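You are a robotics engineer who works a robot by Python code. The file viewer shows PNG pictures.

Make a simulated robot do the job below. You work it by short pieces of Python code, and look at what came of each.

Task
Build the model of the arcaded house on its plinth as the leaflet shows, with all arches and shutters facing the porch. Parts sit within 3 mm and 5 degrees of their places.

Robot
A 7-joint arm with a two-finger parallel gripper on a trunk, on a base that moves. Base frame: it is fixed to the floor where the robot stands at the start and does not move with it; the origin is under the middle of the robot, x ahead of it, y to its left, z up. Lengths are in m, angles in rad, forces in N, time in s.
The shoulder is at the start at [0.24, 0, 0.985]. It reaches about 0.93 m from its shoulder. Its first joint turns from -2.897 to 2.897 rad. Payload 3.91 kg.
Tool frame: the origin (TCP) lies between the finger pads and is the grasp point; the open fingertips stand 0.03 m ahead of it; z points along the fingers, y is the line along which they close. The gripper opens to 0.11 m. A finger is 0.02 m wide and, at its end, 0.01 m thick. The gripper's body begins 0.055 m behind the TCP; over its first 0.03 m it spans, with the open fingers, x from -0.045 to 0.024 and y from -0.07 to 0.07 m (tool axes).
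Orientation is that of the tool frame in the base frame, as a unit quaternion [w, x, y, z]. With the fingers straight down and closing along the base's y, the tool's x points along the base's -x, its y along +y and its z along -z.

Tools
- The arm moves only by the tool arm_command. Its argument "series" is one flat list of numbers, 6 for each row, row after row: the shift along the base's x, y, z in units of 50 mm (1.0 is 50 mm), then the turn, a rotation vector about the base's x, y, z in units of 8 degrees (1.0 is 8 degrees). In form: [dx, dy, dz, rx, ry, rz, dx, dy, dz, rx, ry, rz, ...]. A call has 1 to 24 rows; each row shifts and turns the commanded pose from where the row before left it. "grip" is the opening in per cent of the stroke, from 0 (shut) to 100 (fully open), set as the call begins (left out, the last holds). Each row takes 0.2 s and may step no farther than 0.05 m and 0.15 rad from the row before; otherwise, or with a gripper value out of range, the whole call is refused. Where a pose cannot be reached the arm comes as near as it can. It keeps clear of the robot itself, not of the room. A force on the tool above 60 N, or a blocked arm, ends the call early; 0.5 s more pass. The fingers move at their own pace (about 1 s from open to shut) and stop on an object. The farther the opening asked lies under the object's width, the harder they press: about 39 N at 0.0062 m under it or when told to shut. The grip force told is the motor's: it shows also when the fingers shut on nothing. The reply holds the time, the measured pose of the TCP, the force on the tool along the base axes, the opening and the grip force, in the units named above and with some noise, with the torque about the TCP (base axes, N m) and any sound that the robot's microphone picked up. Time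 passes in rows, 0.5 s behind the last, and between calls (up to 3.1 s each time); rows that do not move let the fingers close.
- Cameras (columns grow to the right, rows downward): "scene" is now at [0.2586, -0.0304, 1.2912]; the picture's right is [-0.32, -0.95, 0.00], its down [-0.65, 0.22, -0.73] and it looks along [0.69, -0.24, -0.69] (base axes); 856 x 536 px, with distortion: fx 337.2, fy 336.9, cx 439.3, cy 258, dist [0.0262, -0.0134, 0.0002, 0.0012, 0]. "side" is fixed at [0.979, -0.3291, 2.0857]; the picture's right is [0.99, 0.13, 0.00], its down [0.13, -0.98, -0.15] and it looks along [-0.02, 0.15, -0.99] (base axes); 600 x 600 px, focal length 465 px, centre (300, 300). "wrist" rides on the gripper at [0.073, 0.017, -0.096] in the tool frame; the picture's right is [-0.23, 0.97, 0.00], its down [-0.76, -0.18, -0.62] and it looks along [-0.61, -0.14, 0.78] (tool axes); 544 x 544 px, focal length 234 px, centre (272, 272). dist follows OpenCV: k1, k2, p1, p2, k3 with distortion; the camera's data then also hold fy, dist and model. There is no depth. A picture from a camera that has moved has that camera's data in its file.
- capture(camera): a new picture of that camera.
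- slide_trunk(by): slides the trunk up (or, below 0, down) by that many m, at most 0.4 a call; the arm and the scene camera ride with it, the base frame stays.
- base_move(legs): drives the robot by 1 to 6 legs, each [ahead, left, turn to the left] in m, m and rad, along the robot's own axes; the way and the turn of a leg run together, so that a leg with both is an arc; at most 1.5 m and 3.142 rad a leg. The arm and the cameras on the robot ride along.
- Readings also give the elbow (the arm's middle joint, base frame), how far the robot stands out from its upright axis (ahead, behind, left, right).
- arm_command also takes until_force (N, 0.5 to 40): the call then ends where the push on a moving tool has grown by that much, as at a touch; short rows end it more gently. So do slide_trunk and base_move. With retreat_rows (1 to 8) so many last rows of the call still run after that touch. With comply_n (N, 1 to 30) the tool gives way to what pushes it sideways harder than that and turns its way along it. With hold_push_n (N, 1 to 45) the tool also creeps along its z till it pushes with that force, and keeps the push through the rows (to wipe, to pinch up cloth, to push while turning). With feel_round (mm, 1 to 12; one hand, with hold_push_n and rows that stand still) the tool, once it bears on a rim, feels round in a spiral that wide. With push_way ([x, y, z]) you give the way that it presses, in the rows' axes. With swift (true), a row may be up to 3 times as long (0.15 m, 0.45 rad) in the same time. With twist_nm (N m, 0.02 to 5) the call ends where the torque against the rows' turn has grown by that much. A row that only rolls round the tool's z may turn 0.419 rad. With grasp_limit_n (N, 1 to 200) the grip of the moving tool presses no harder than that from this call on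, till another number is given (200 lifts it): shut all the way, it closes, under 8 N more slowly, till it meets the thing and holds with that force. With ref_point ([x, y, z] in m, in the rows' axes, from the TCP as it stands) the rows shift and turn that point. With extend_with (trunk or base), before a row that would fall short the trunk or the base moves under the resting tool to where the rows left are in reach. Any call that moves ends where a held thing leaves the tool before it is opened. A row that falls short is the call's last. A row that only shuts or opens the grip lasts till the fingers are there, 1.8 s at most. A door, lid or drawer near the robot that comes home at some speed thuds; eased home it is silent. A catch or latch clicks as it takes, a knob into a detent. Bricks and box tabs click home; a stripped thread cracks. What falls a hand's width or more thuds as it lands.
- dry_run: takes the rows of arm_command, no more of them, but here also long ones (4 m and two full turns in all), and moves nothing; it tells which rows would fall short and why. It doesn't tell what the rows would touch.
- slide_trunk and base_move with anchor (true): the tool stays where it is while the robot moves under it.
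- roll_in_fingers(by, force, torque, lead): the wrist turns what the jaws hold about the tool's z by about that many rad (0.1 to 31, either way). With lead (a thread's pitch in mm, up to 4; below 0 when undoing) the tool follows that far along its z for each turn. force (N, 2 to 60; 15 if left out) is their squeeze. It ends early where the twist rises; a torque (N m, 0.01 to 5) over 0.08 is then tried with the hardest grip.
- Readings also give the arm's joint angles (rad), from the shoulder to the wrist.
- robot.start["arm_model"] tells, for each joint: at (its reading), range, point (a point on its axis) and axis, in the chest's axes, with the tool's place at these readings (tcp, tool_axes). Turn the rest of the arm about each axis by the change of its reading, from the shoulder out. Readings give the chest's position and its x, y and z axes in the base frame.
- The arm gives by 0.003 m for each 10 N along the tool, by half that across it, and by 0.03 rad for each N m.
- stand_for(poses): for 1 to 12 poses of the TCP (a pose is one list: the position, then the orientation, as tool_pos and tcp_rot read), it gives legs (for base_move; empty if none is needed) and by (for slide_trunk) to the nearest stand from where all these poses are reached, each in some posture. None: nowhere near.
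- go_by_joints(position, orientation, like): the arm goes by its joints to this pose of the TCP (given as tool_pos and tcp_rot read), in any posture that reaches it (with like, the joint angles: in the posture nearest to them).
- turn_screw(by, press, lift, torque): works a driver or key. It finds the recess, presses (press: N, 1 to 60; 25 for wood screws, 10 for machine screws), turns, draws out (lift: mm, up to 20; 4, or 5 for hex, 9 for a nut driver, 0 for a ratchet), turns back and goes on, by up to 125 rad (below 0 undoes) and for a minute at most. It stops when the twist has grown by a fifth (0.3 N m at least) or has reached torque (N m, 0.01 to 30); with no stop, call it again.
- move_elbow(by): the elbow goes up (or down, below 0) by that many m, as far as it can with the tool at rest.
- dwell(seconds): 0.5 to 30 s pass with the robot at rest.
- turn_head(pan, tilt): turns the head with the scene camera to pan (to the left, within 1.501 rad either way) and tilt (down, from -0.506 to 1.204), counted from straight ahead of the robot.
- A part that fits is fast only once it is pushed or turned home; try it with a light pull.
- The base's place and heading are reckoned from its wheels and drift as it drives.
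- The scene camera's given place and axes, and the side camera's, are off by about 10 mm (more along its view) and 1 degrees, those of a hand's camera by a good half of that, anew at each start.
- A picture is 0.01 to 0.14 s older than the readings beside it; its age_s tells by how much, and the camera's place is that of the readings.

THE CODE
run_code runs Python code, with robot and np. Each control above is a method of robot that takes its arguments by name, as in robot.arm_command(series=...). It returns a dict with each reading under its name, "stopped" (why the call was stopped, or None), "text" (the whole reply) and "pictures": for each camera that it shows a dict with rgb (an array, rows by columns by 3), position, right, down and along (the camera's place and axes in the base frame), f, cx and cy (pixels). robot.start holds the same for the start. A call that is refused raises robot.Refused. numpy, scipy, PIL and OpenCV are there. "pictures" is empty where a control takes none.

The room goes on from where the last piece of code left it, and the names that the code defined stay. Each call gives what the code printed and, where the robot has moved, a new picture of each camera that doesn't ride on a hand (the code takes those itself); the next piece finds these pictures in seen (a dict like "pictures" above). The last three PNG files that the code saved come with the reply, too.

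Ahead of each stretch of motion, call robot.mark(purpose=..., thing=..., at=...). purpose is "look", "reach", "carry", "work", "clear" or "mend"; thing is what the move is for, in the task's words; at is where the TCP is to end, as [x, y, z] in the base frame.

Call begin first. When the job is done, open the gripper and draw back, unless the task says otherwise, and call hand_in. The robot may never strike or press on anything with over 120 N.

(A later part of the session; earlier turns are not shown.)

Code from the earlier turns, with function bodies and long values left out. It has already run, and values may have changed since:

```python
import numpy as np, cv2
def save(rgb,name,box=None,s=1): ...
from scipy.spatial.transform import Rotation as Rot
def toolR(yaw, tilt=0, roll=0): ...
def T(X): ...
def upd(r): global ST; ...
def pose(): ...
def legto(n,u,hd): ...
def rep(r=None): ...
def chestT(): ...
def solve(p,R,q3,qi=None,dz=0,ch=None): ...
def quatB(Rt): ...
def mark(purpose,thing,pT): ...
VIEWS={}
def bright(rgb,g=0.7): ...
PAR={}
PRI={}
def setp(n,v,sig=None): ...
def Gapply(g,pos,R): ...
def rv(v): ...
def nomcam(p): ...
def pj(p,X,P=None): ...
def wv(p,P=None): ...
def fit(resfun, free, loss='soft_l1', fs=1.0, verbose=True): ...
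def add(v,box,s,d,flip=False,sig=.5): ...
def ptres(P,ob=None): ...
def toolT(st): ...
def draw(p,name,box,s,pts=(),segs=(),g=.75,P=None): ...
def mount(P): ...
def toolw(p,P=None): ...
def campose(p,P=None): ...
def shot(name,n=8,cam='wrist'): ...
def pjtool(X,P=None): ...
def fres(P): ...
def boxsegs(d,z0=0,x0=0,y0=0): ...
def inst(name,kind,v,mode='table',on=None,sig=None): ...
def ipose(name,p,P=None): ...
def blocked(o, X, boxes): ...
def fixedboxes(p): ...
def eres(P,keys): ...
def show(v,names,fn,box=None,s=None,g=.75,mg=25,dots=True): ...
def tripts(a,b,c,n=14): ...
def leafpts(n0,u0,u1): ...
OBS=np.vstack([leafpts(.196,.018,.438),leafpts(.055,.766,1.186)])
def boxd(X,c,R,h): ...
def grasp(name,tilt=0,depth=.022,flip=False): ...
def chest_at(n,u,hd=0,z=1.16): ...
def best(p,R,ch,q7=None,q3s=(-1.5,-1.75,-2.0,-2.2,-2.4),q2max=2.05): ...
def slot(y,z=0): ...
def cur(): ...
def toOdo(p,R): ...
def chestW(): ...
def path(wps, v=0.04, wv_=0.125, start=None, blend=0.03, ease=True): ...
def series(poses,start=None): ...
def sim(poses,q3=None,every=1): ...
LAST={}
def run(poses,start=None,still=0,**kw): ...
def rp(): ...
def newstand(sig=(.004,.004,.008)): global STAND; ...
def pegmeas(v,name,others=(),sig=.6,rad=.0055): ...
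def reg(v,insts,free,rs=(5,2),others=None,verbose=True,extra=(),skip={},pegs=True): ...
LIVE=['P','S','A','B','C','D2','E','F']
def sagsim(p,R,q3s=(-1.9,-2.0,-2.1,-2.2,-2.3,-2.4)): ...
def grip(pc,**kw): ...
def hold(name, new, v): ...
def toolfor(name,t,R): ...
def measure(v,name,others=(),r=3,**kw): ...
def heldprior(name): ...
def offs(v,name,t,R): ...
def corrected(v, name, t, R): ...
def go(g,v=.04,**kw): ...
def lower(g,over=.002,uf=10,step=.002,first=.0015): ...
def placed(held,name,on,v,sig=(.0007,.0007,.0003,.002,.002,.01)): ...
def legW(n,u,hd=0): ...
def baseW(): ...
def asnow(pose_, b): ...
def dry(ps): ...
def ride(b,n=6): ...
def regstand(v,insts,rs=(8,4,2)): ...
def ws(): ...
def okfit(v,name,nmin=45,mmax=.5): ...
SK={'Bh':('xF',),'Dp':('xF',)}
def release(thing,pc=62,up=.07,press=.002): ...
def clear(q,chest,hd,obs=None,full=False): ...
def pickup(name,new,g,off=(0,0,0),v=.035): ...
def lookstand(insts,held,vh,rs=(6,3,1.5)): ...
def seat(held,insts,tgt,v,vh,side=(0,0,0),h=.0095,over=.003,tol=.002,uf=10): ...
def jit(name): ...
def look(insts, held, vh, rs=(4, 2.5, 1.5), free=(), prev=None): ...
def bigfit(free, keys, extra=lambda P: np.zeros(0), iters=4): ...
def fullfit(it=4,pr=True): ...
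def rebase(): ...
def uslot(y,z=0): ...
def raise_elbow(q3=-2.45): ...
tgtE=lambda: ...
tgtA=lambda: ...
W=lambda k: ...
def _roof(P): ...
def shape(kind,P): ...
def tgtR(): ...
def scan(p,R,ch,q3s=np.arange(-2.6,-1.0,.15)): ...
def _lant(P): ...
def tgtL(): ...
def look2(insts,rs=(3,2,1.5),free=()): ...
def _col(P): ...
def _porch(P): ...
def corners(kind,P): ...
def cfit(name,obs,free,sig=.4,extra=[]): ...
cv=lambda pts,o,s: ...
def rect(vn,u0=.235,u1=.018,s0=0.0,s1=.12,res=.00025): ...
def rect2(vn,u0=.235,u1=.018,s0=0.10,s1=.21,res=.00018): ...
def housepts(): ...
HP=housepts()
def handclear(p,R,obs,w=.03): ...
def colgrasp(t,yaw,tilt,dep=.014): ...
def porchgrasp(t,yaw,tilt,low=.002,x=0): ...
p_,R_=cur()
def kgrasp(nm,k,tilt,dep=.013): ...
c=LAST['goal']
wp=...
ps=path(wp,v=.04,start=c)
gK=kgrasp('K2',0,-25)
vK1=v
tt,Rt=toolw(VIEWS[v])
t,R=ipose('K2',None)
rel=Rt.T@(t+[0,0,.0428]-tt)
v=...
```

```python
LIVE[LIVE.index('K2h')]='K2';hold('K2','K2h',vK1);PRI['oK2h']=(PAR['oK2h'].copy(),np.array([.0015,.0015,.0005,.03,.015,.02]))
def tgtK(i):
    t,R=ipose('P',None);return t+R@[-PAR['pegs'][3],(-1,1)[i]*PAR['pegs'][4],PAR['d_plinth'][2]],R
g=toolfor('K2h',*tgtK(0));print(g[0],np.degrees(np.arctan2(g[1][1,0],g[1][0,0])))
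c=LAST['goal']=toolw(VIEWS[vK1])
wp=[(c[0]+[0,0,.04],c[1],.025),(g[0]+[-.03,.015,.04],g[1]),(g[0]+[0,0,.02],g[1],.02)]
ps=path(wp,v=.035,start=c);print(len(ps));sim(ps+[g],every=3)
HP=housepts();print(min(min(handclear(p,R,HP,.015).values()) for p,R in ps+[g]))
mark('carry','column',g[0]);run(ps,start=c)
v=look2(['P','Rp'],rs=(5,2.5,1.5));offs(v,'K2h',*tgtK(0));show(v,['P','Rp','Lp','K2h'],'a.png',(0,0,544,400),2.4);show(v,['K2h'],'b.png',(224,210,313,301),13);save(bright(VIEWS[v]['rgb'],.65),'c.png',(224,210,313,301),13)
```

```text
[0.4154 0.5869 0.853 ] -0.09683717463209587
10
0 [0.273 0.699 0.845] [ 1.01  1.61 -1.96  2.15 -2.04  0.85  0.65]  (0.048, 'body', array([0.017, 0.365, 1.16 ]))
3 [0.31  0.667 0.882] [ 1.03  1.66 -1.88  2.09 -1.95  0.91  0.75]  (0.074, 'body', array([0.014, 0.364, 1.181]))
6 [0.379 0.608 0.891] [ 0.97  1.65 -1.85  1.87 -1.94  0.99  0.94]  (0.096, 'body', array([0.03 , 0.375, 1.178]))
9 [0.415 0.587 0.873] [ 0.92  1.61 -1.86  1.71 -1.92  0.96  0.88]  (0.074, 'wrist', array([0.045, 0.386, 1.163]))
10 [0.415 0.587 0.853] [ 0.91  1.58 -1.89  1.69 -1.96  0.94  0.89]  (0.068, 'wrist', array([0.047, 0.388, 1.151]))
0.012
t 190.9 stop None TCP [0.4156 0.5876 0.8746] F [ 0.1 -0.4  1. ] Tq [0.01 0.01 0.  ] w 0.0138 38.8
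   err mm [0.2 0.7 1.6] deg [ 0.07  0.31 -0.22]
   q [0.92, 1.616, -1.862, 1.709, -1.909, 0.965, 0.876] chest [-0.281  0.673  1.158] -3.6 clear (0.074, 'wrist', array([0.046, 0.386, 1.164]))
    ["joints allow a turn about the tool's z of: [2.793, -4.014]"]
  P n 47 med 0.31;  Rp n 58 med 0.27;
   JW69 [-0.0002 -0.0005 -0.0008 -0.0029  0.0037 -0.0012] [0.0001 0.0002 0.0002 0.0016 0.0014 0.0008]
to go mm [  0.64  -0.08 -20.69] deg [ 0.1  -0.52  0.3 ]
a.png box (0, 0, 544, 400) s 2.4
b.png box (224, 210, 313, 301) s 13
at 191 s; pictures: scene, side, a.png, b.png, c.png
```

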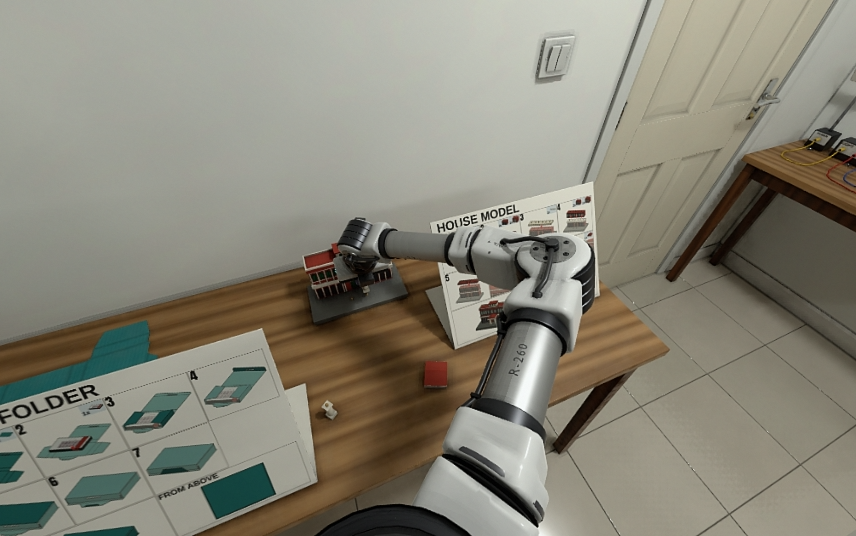

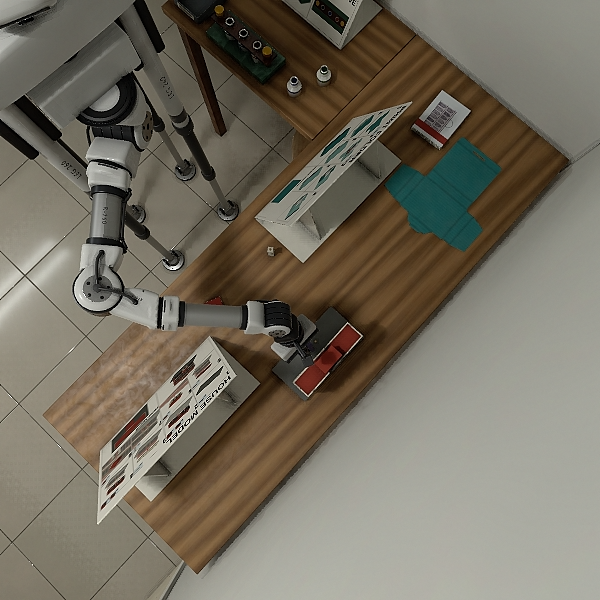

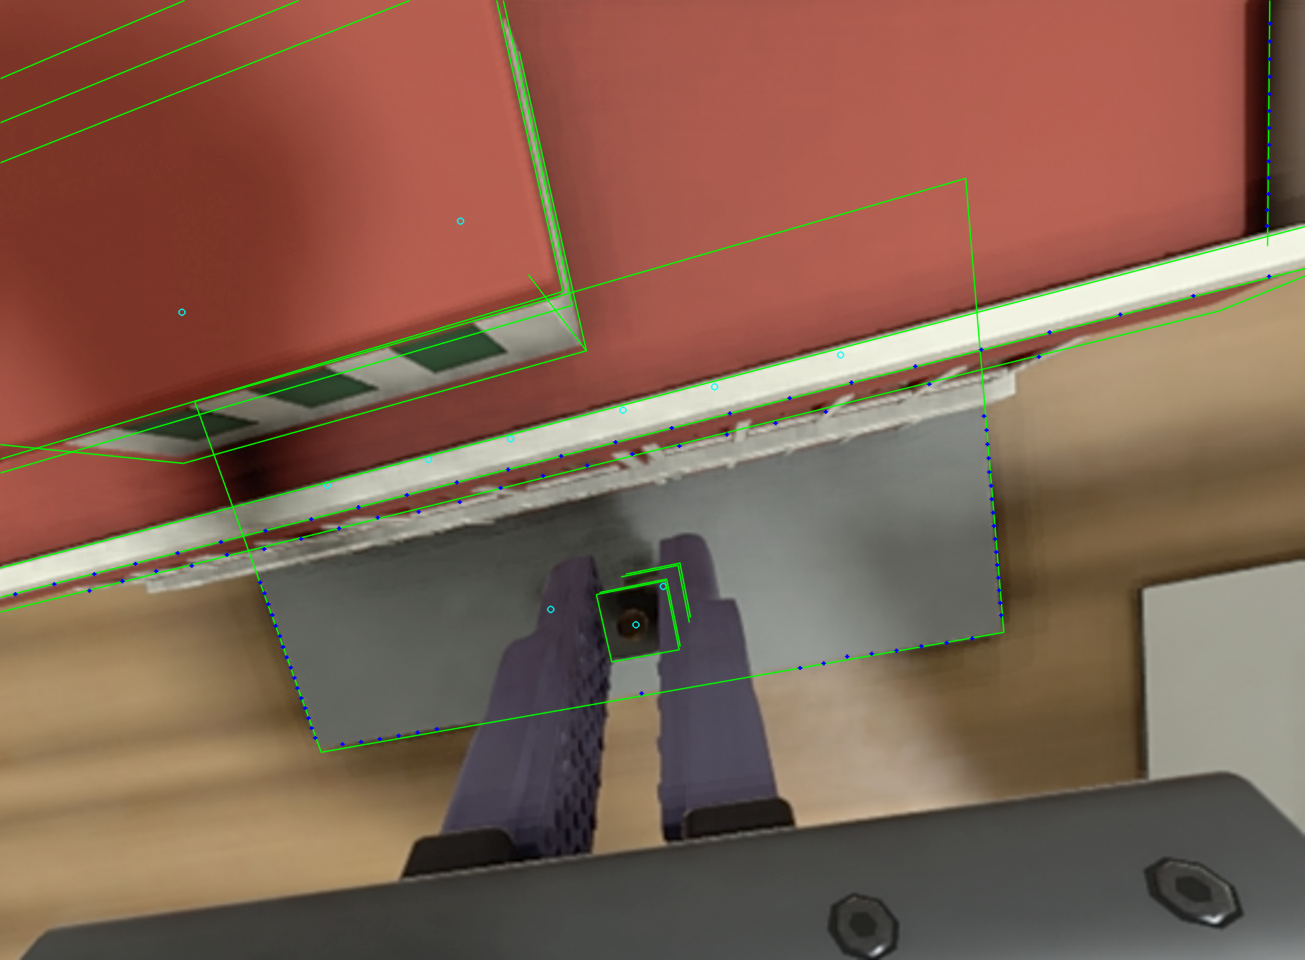

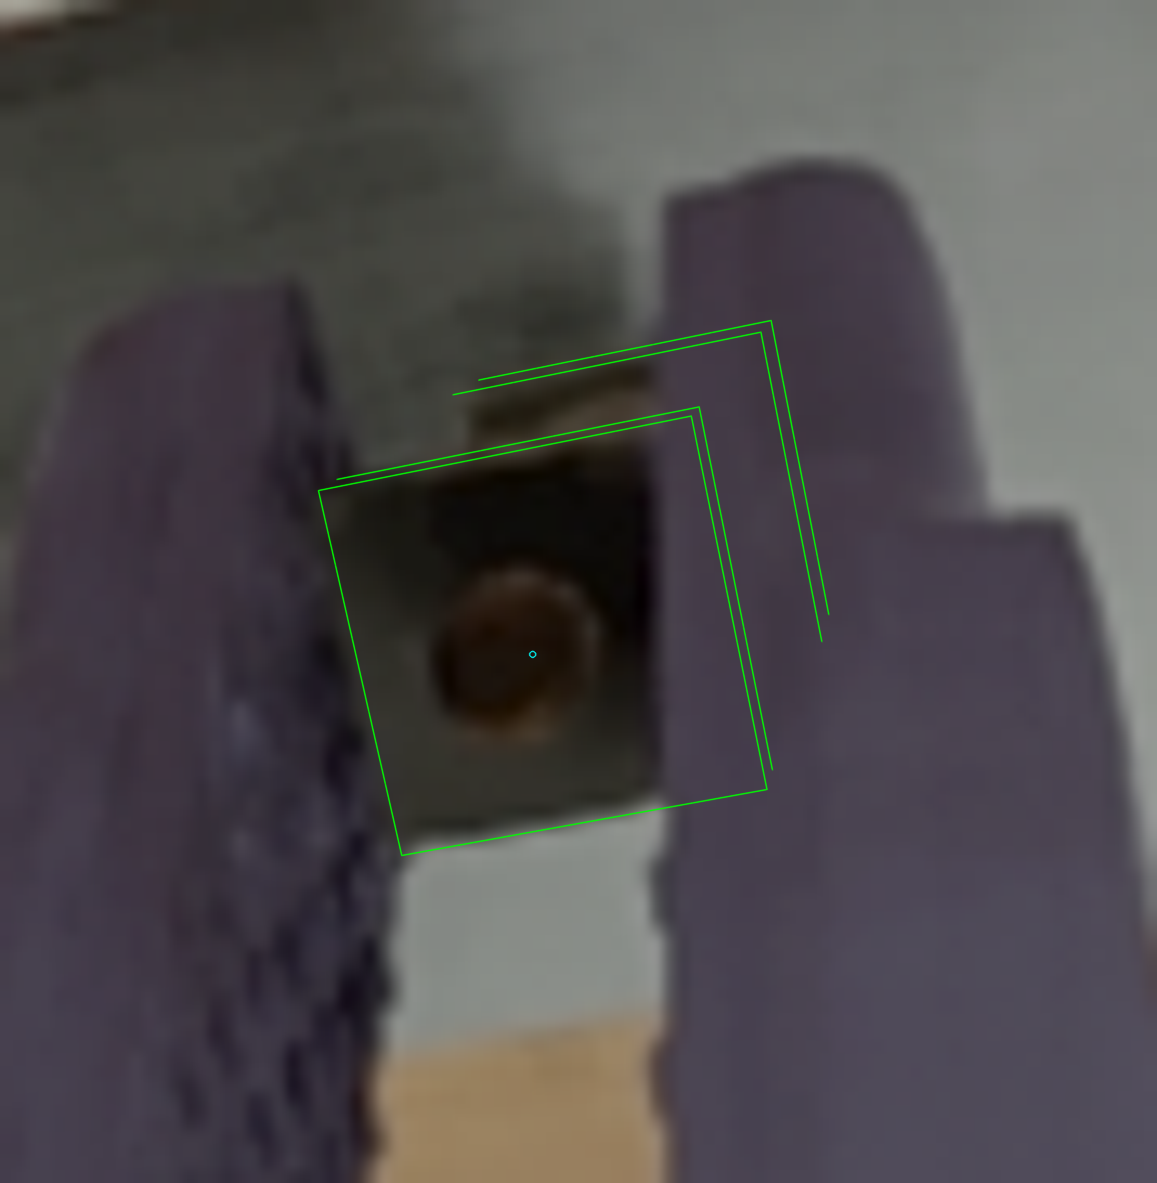

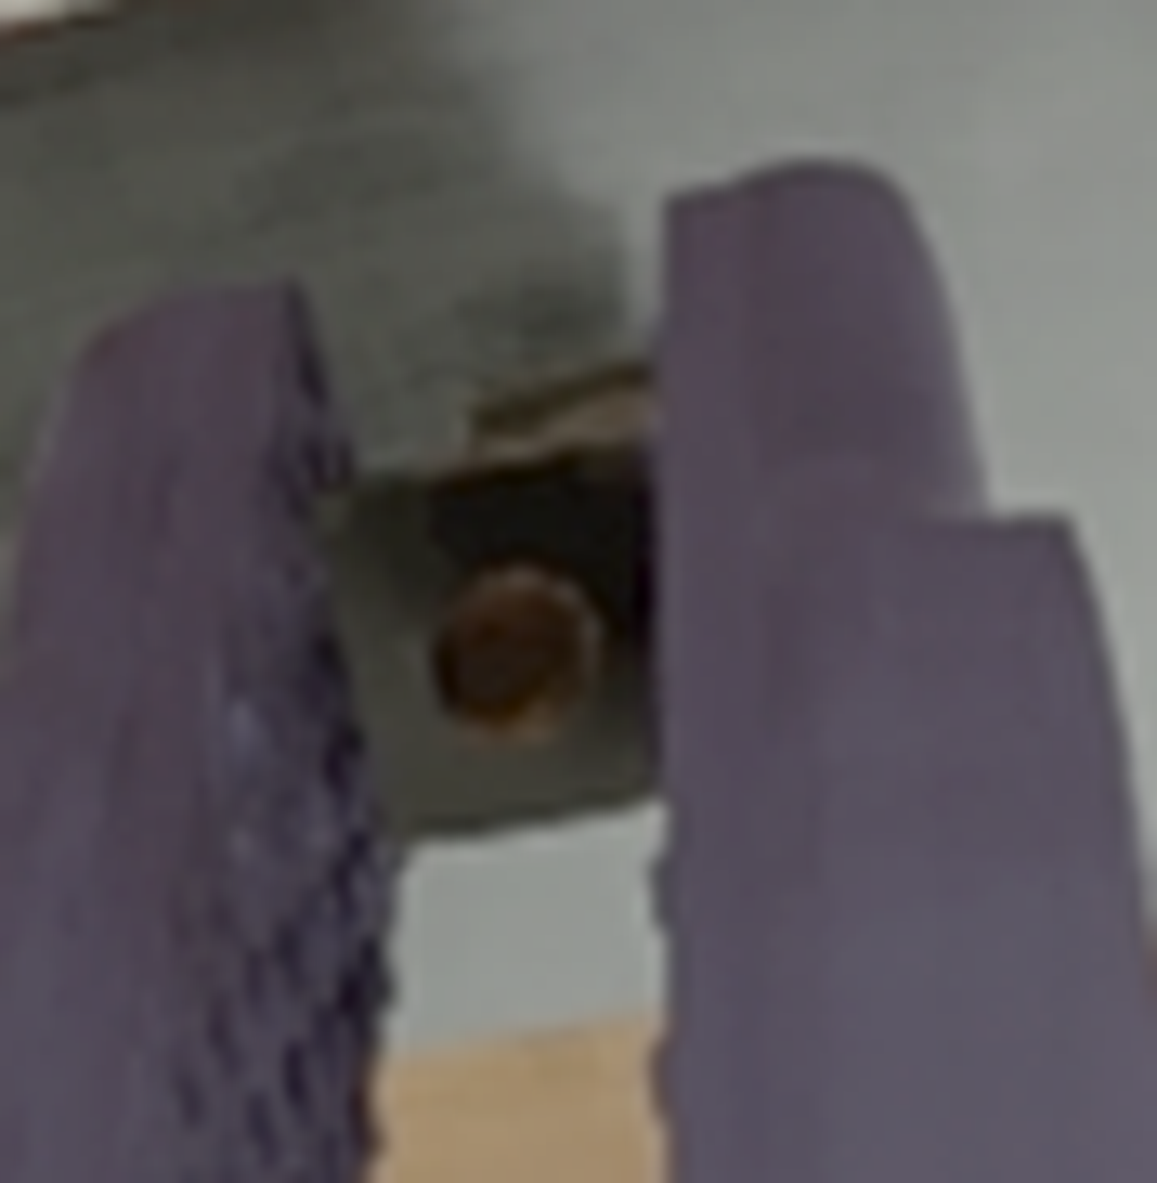

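```python
PAR['oK2h'][3]=-.012  # top pushed 0.6 mm toward +u by the grip
t,R=tgtK(0);mark('carry','column',toolfor('K2h',t,R)[0])
go(corrected(v,'K2h',t+[0,0,.0095],R),v=.008)
v=look2(['P'],rs=(3,2,1.5));d,r_,_=offs(v,'K2h',*tgtK(0))
if np.abs(d[:2]).max()<.002:
    r=lower(corrected(v,'K2h',*tgtK(0)),over=.003,uf=6);print(r['stopped'])
    v=look2(['P','Rp']);offs(v,'K2h',*tgtK(0))
show(v,['P','K2h'],'a.png',(0,0,544,400),2.4);show(v,['K2h'],'b.png',(224,210,313,301),13)
p=shot('C34',cam='scene');draw(p,'c.png',(320,240,410,330),12,segs=[(t+R@a,t+R@b) for a,b in shape('col',PAR)[0].values()][8:])
```

```text
to go mm [  0.64  -0.08 -11.19] deg [ 0.78 -0.53  0.29]
t 192.0 stop None TCP [0.415  0.5864 0.8635] F [ 1.   0.4 -1. ] Tq [-0.04  0.03 -0.01] w 0.0138 38.8
   err mm [-0.5  0.4  1.7] deg [0.01 0.01 0.1 ]
   q [0.929, 1.595, -1.874, 1.709, -1.937, 0.934, 0.876] chest [-0.281  0.673  1.158] -3.6 clear (0.069, 'wrist', array([0.043, 0.384, 1.156]))
    ["joints allow a turn about the tool's z of: [2.967, -4.014]"]
  P n 48 med 0.13;
   JW70 [-0.0008 -0.0004 -0.0005 -0.0002  0.0005  0.0014] [0.0002 0.0003 0.0002 0.0018 0.0019 0.0014]
to go mm [ 0.79 -0.02 -9.98] deg [-0.1   0.49 -0.47]
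to go mm [ 0.79 -0.02 -9.98] deg [-0.1   0.49 -0.47]
t 194.1 stop stopped in row 7: the force on the tool changed by as much as was asked; the commanded pose now lies on the row's line, as far along as the tool got TCP [0.4158 0.5871 0.8538] F [-0.5  0.9 -1. ] Tq [0.02 0.   0.04] w 0.0138 39.0
   err mm [-1.   1.   4.9] deg [-0.17  0.11 -0.09]
   q [0.913, 1.581, -1.885, 1.686, -1.941, 0.937, 0.88] chest [-0.282  0.674  1.158] -3.6 clear (0.066, 'wrist', array([0.048, 0.388, 1.15 ]))
    ["joints allow a turn about the tool's z of: [2.793, -4.014]", "stopped in row 7: the force on the tool changed by as much as was asked; the commanded pose now lies on the row's line, as far along as the tool got"]
stopped in row 7: the force on the tool changed by as much as was asked; the commanded pose now lies on the row's line, as far along as the tool got
  P n 48 med 0.26;  Rp n 35 med 0.3;
   JW71 [ 0.0003 -0.0009 -0.0002  0.0006  0.0012  0.0002] [0.0001 0.0003 0.0002 0.0017 0.0014 0.0009]
to go mm [-0.52  0.15 -0.49] deg [ 0.13 -0.14  0.26]
a.png box (0, 0, 544, 400) s 2.4
b.png box (224, 210, 313, 301) s 13
at 194 s; pictures: scene, side, a.png, b.png, c.png
```

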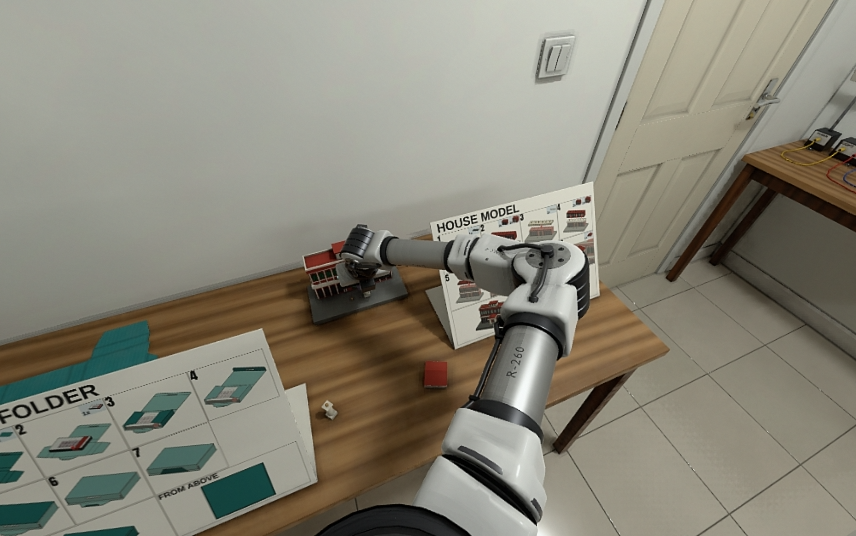

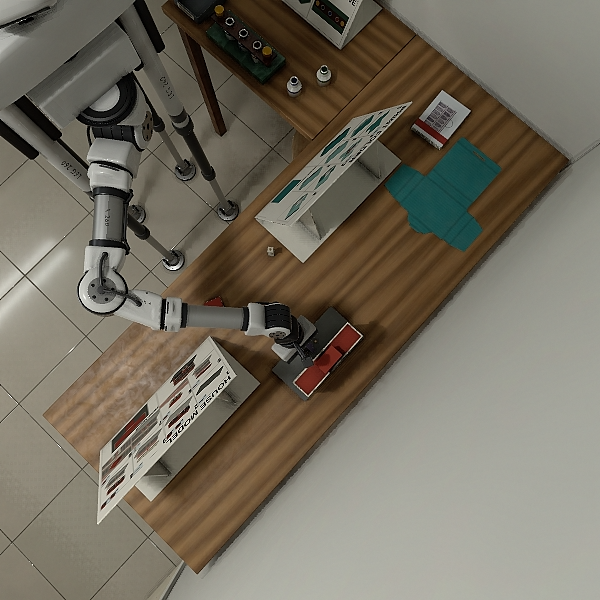

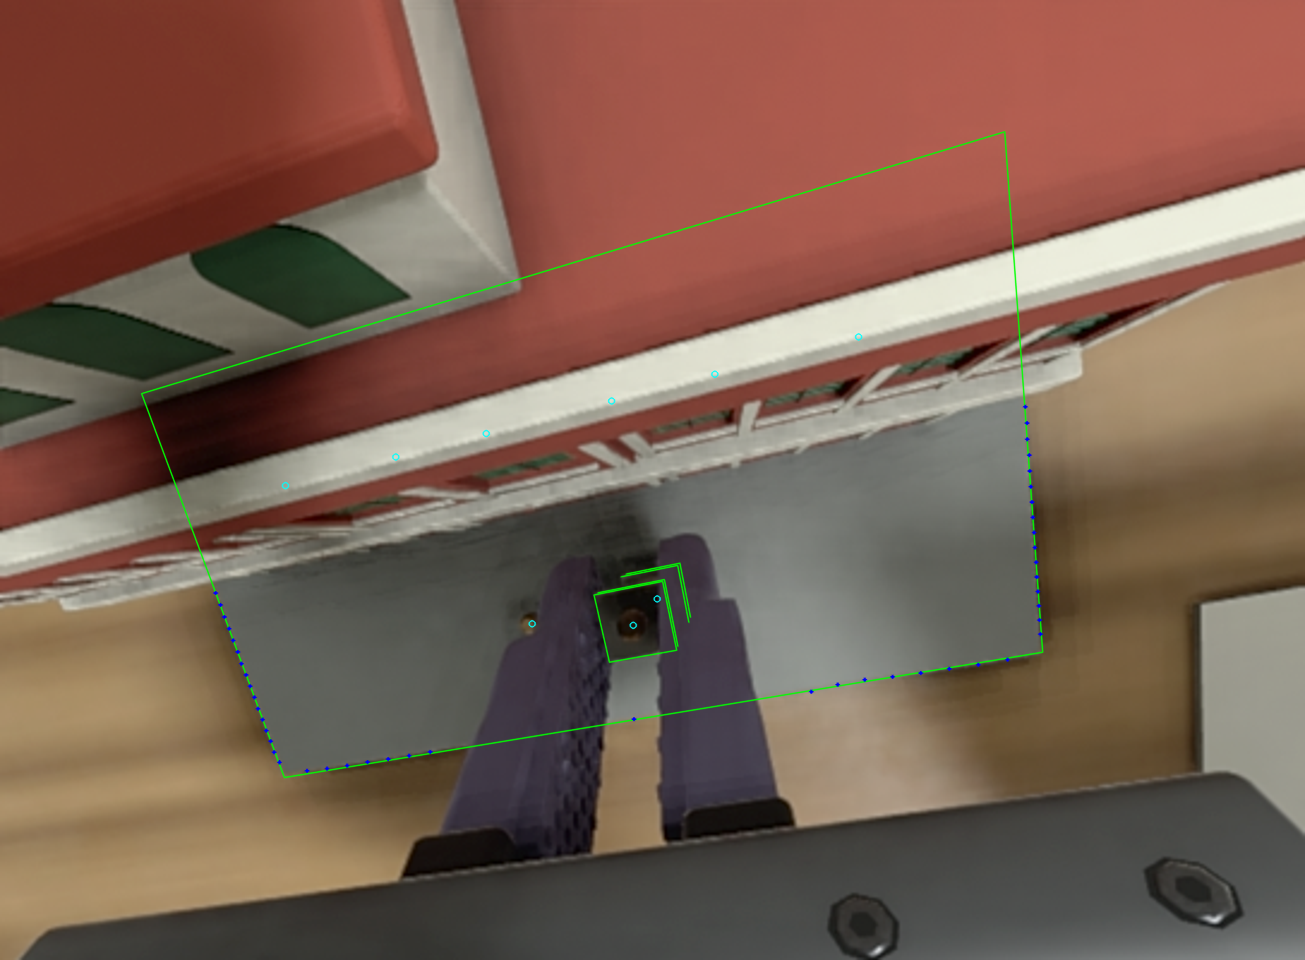

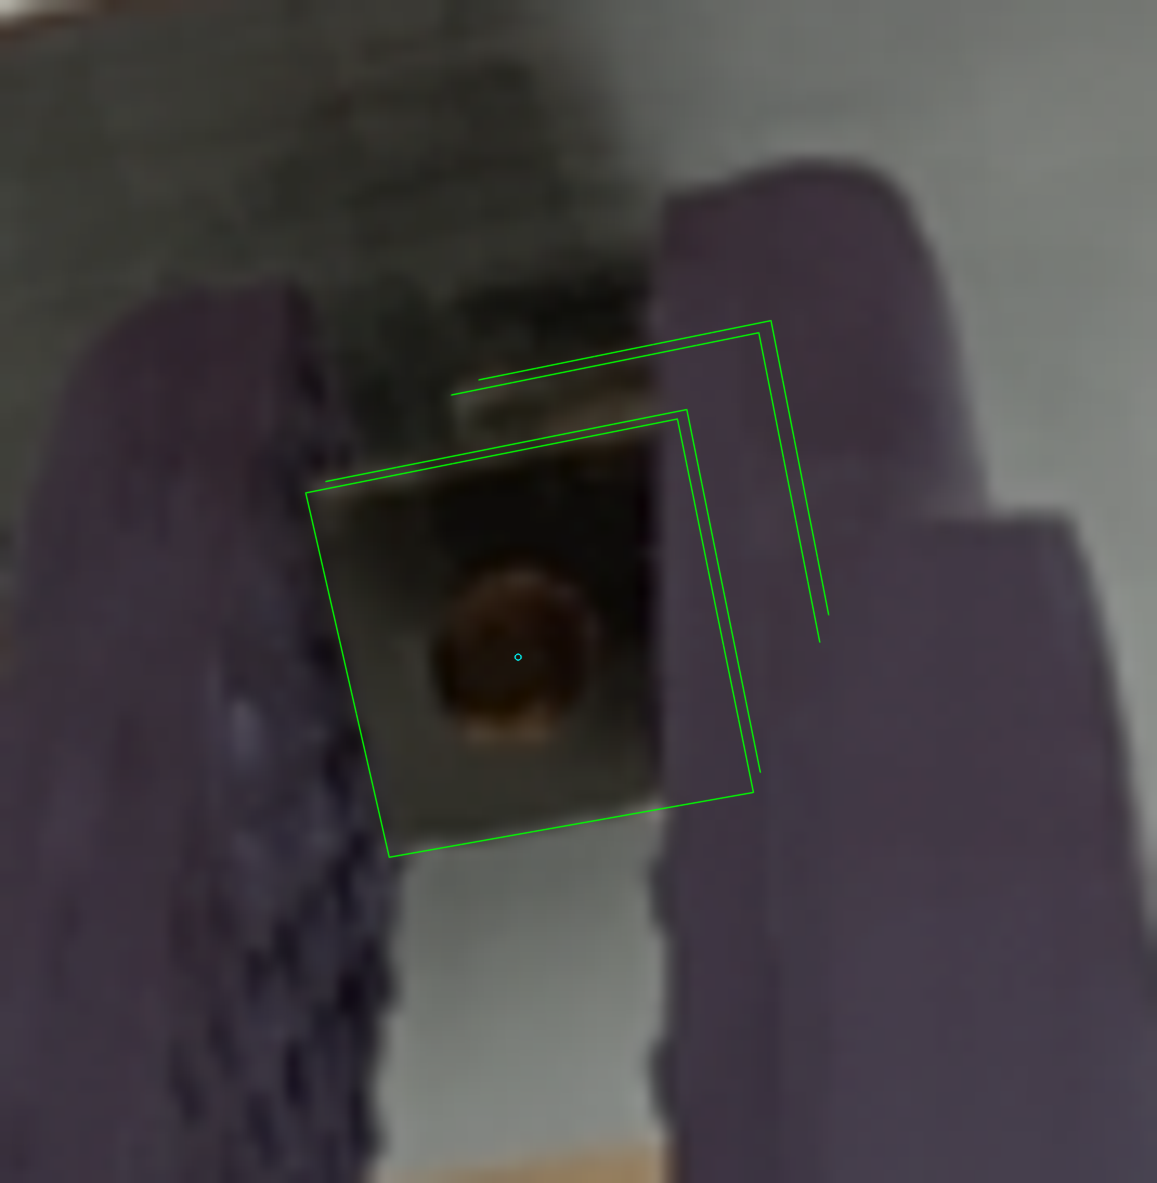

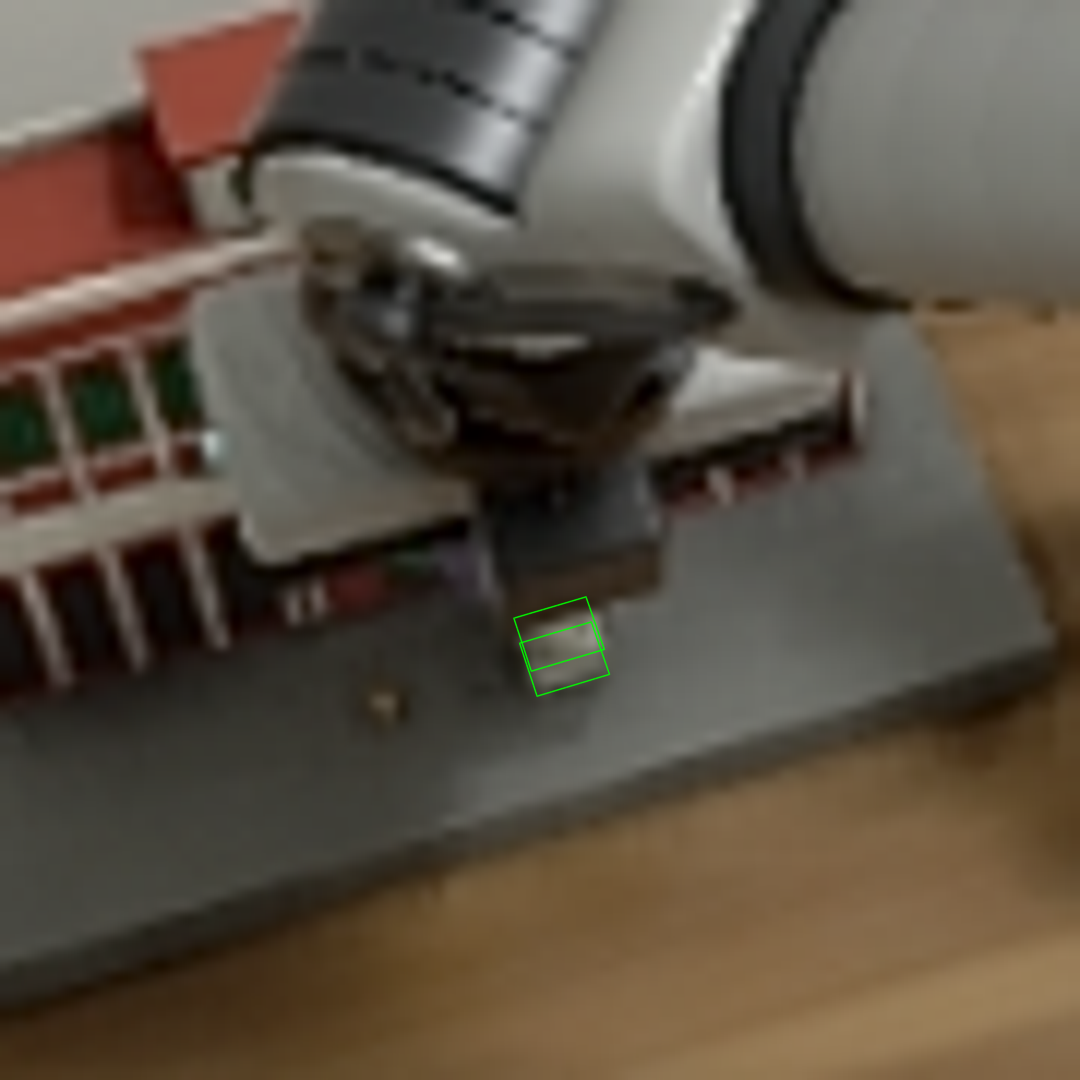

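```python
gK=kgrasp('K1',1,-45,.012);c=toolw(VIEWS[v]);print(gK[0])
wp=[(c[0]-.045*c[1][:,2],c[1],.025),(np.array([.33,.64,.93]),toolR(np.radians(45),np.radians(-25))),(np.array([.245,.665,.92]),toolR(np.radians(95),np.radians(-38))),(gK[0]-.075*gK[1][:,2],gK[1]),(gK[0]-.035*gK[1][:,2],gK[1],.025)]
ps=path(wp,v=.04,start=c);print(len(ps));sim(ps+[gK],every=1)
print([min(handclear(p,R,OBS,.03).values()) for p,R in ps+[gK]])
LAST['goal']=c;print(dry(ps+[gK]))
```

```text
[0.1678 0.7141 0.834 ]
23
0 [0.413 0.586 0.861] [ 0.93  1.59 -1.88  1.71 -1.94  0.95  0.89]  (0.07, 'wrist', array([0.044, 0.385, 1.156]))
1 [0.403 0.586 0.88 ] [ 0.95  1.63 -1.85  1.76 -1.91  0.97  0.89]  (0.077, 'body', array([0.036, 0.379, 1.168]))
2 [0.393 0.59  0.895] [ 0.98  1.65 -1.84  1.81 -1.88  0.97  0.84]  (0.076, 'body', array([0.028, 0.373, 1.178]))
3 [0.382 0.598 0.902] [ 1.01  1.67 -1.83  1.85 -1.84  0.94  0.72]  (0.075, 'body', array([0.02 , 0.368, 1.183]))
4 [0.372 0.606 0.908] [ 1.03  1.67 -1.82  1.88 -1.78  0.92  0.59]  (0.075, 'body', array([0.013, 0.364, 1.186]))
5 [0.361 0.615 0.913] [ 1.05  1.68 -1.8   1.9  -1.73  0.91  0.44]  (0.076, 'body', array([0.008, 0.361, 1.188]))
6 [0.351 0.623 0.919] [ 1.07  1.68 -1.79  1.92 -1.67  0.9   0.3 ]  (0.078, 'body', array([0.003, 0.358, 1.19 ]))
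7 [0.34  0.632 0.924] [ 1.08  1.68 -1.77  1.94 -1.6   0.91  0.15]  (0.082, 'body', array([-0.002,  0.355,  1.19 ]))
8 [0.33  0.639 0.929] [ 1.1   1.67 -1.76  1.96 -1.54  0.92 -0.  ]  (0.085, 'body', array([-0.006,  0.352,  1.187]))
9 [0.318 0.643 0.929] [ 1.12  1.64 -1.74  1.97 -1.48  0.93 -0.16]  (0.086, 'body', array([-0.014,  0.347,  1.178]))
10 [0.306 0.647 0.927] [ 1.15  1.61 -1.73  1.97 -1.42  0.94 -0.33]  (0.086, 'body', array([-0.023,  0.342,  1.166]))
11 [0.295 0.65  0.926] [ 1.17  1.57 -1.72  1.97 -1.36  0.97 -0.5 ]  (0.089, 'body', array([-0.03 ,  0.339,  1.153]))
12 [0.283 0.654 0.924] [ 1.19  1.53 -1.7   1.97 -1.3   1.01 -0.65]  (0.093, 'body', array([-0.036,  0.337,  1.14 ]))
13 [0.271 0.657 0.923] [ 1.2   1.5  -1.69  1.97 -1.25  1.05 -0.8 ]  (0.093, 'wrist', array([-0.04 ,  0.336,  1.127]))
14 [0.26  0.661 0.922] [ 1.21  1.47 -1.68  1.96 -1.21  1.11 -0.94]  (0.082, 'cam', array([-0.042,  0.336,  1.116]))
15 [0.248 0.664 0.92 ] [ 1.21  1.44 -1.68  1.95 -1.17  1.16 -1.07]  (0.075, 'cam', array([-0.043,  0.337,  1.106]))
16 [0.237 0.666 0.914] [ 1.2   1.41 -1.68  1.93 -1.13  1.23 -1.19]  (0.073, 'cam', array([-0.041,  0.34 ,  1.096]))
17 [0.226 0.667 0.907] [ 1.18  1.39 -1.69  1.9  -1.1   1.3  -1.31]  (0.072, 'wrist', array([-0.036,  0.344,  1.087]))
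18 [0.215 0.669 0.899] [ 1.17  1.36 -1.7   1.87 -1.07  1.37 -1.42]  (0.067, 'wrist', array([-0.031,  0.348,  1.08 ]))
19 [0.205 0.67  0.891] [ 1.14  1.35 -1.71  1.85 -1.06  1.43 -1.52]  (0.065, 'wrist', array([-0.025,  0.353,  1.073]))
20 [0.194 0.677 0.879] [ 1.13  1.33 -1.74  1.85 -1.06  1.45 -1.57]  (0.058, 'cam', array([-0.021,  0.357,  1.065]))
21 [0.185 0.689 0.864] [ 1.13  1.3  -1.77  1.87 -1.09  1.42 -1.56]  (0.047, 'cam', array([-0.021,  0.359,  1.056]))
22 [0.182 0.694 0.859] [ 1.13  1.3  -1.78  1.88 -1.11  1.41 -1.56]  (0.044, 'cam', array([-0.022,  0.36 ,  1.053]))
23 [0.168 0.714 0.834] [ 1.12  1.26 -1.83  1.91 -1.16  1.35 -1.54]  (0.028, 'cam', array([-0.022,  0.365,  1.039]))
[0.083, 0.077, 0.075, 0.075, 0.077, 0.081, 0.085, 0.092, 0.098, 0.1, 0.101, 0.096, 0.092, 0.086, 0.081, 0.075, 0.073, 0.073, 0.071, 0.066, 0.058, 0.047, 0.044, 0.028]
every row is in reach
at 194 s; pictures: scene, side
```

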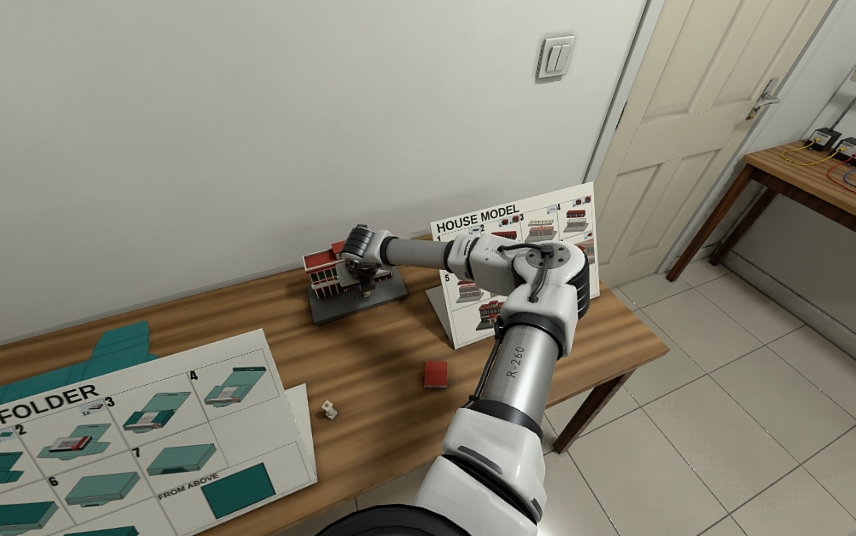

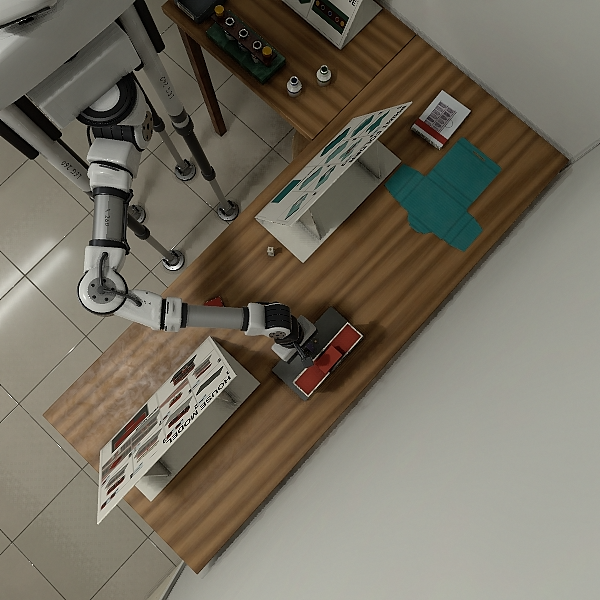

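```python
mark('clear','column',wp[0][0]);run([c],start=c,grip=28,still=1)
placed('K2h','K2p','P',[-PAR['pegs'][3],-PAR['pegs'][4],PAR['d_plinth'][2],0,0,0])
vKa=look2(['P','Rp']);show(vKa,['K2p'],'b.png',(224,210,313,301),13)
mark('reach','column',gK[0]);run(ps,start=c)
v=ws();vK0=v;show(v,['K1'],'a.png',(0,0,544,400),2.4);show(v,['K1'],'c.png')
```

```text
t 195.1 stop None TCP [0.4163 0.5866 0.8522] F [0.8 0.6 0. ] Tq [-0.03  0.03 -0.03] w 0.0309 0.0
   err mm [ 0.2  0.3 -1.4] deg [ 0.07 -0.04  0.02]
   q [0.913, 1.58, -1.887, 1.686, -1.943, 0.937, 0.88] chest [-0.281  0.674  1.158] -3.6 clear (0.066, 'wrist', array([0.048, 0.388, 1.15 ]))
    ['mean force: [0.04, 0.02, 0.63]', "joints allow a turn about the tool's z of: [2.793, -4.014]"]
  P n 47 med 0.18;  Rp n 37 med 0.2;
   JW72 [-0.0002 -0.0006  0.0001  0.0005  0.0013 -0.0002] [0.0001 0.0002 0.0002 0.0017 0.0013 0.0008]
b.png box (224, 210, 313, 301) s 13
t 200.2 stop None TCP [0.1828 0.6924 0.8571] F [ 0.1 -0.3 -0.6] Tq [0.02 0.02 0.01] w 0.0309 0.1
   err mm [ 0.8 -1.4 -1.6] deg [-0.03  0.18  0.19]
   q [1.126, 1.286, -1.772, 1.878, -1.114, 1.419, -1.553] chest [-0.281  0.673  1.158] -3.6 clear (0.044, 'cam', array([-0.022,  0.361,  1.05 ]))
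    ["joints allow a turn about the tool's z of: [5.411, -1.571]"]
a.png box (0, 0, 544, 400) s 2.4
c.png box (227, 181, 312, 275) s 12
at 200 s; pictures: scene, side, b.png, a.png, c.png
```

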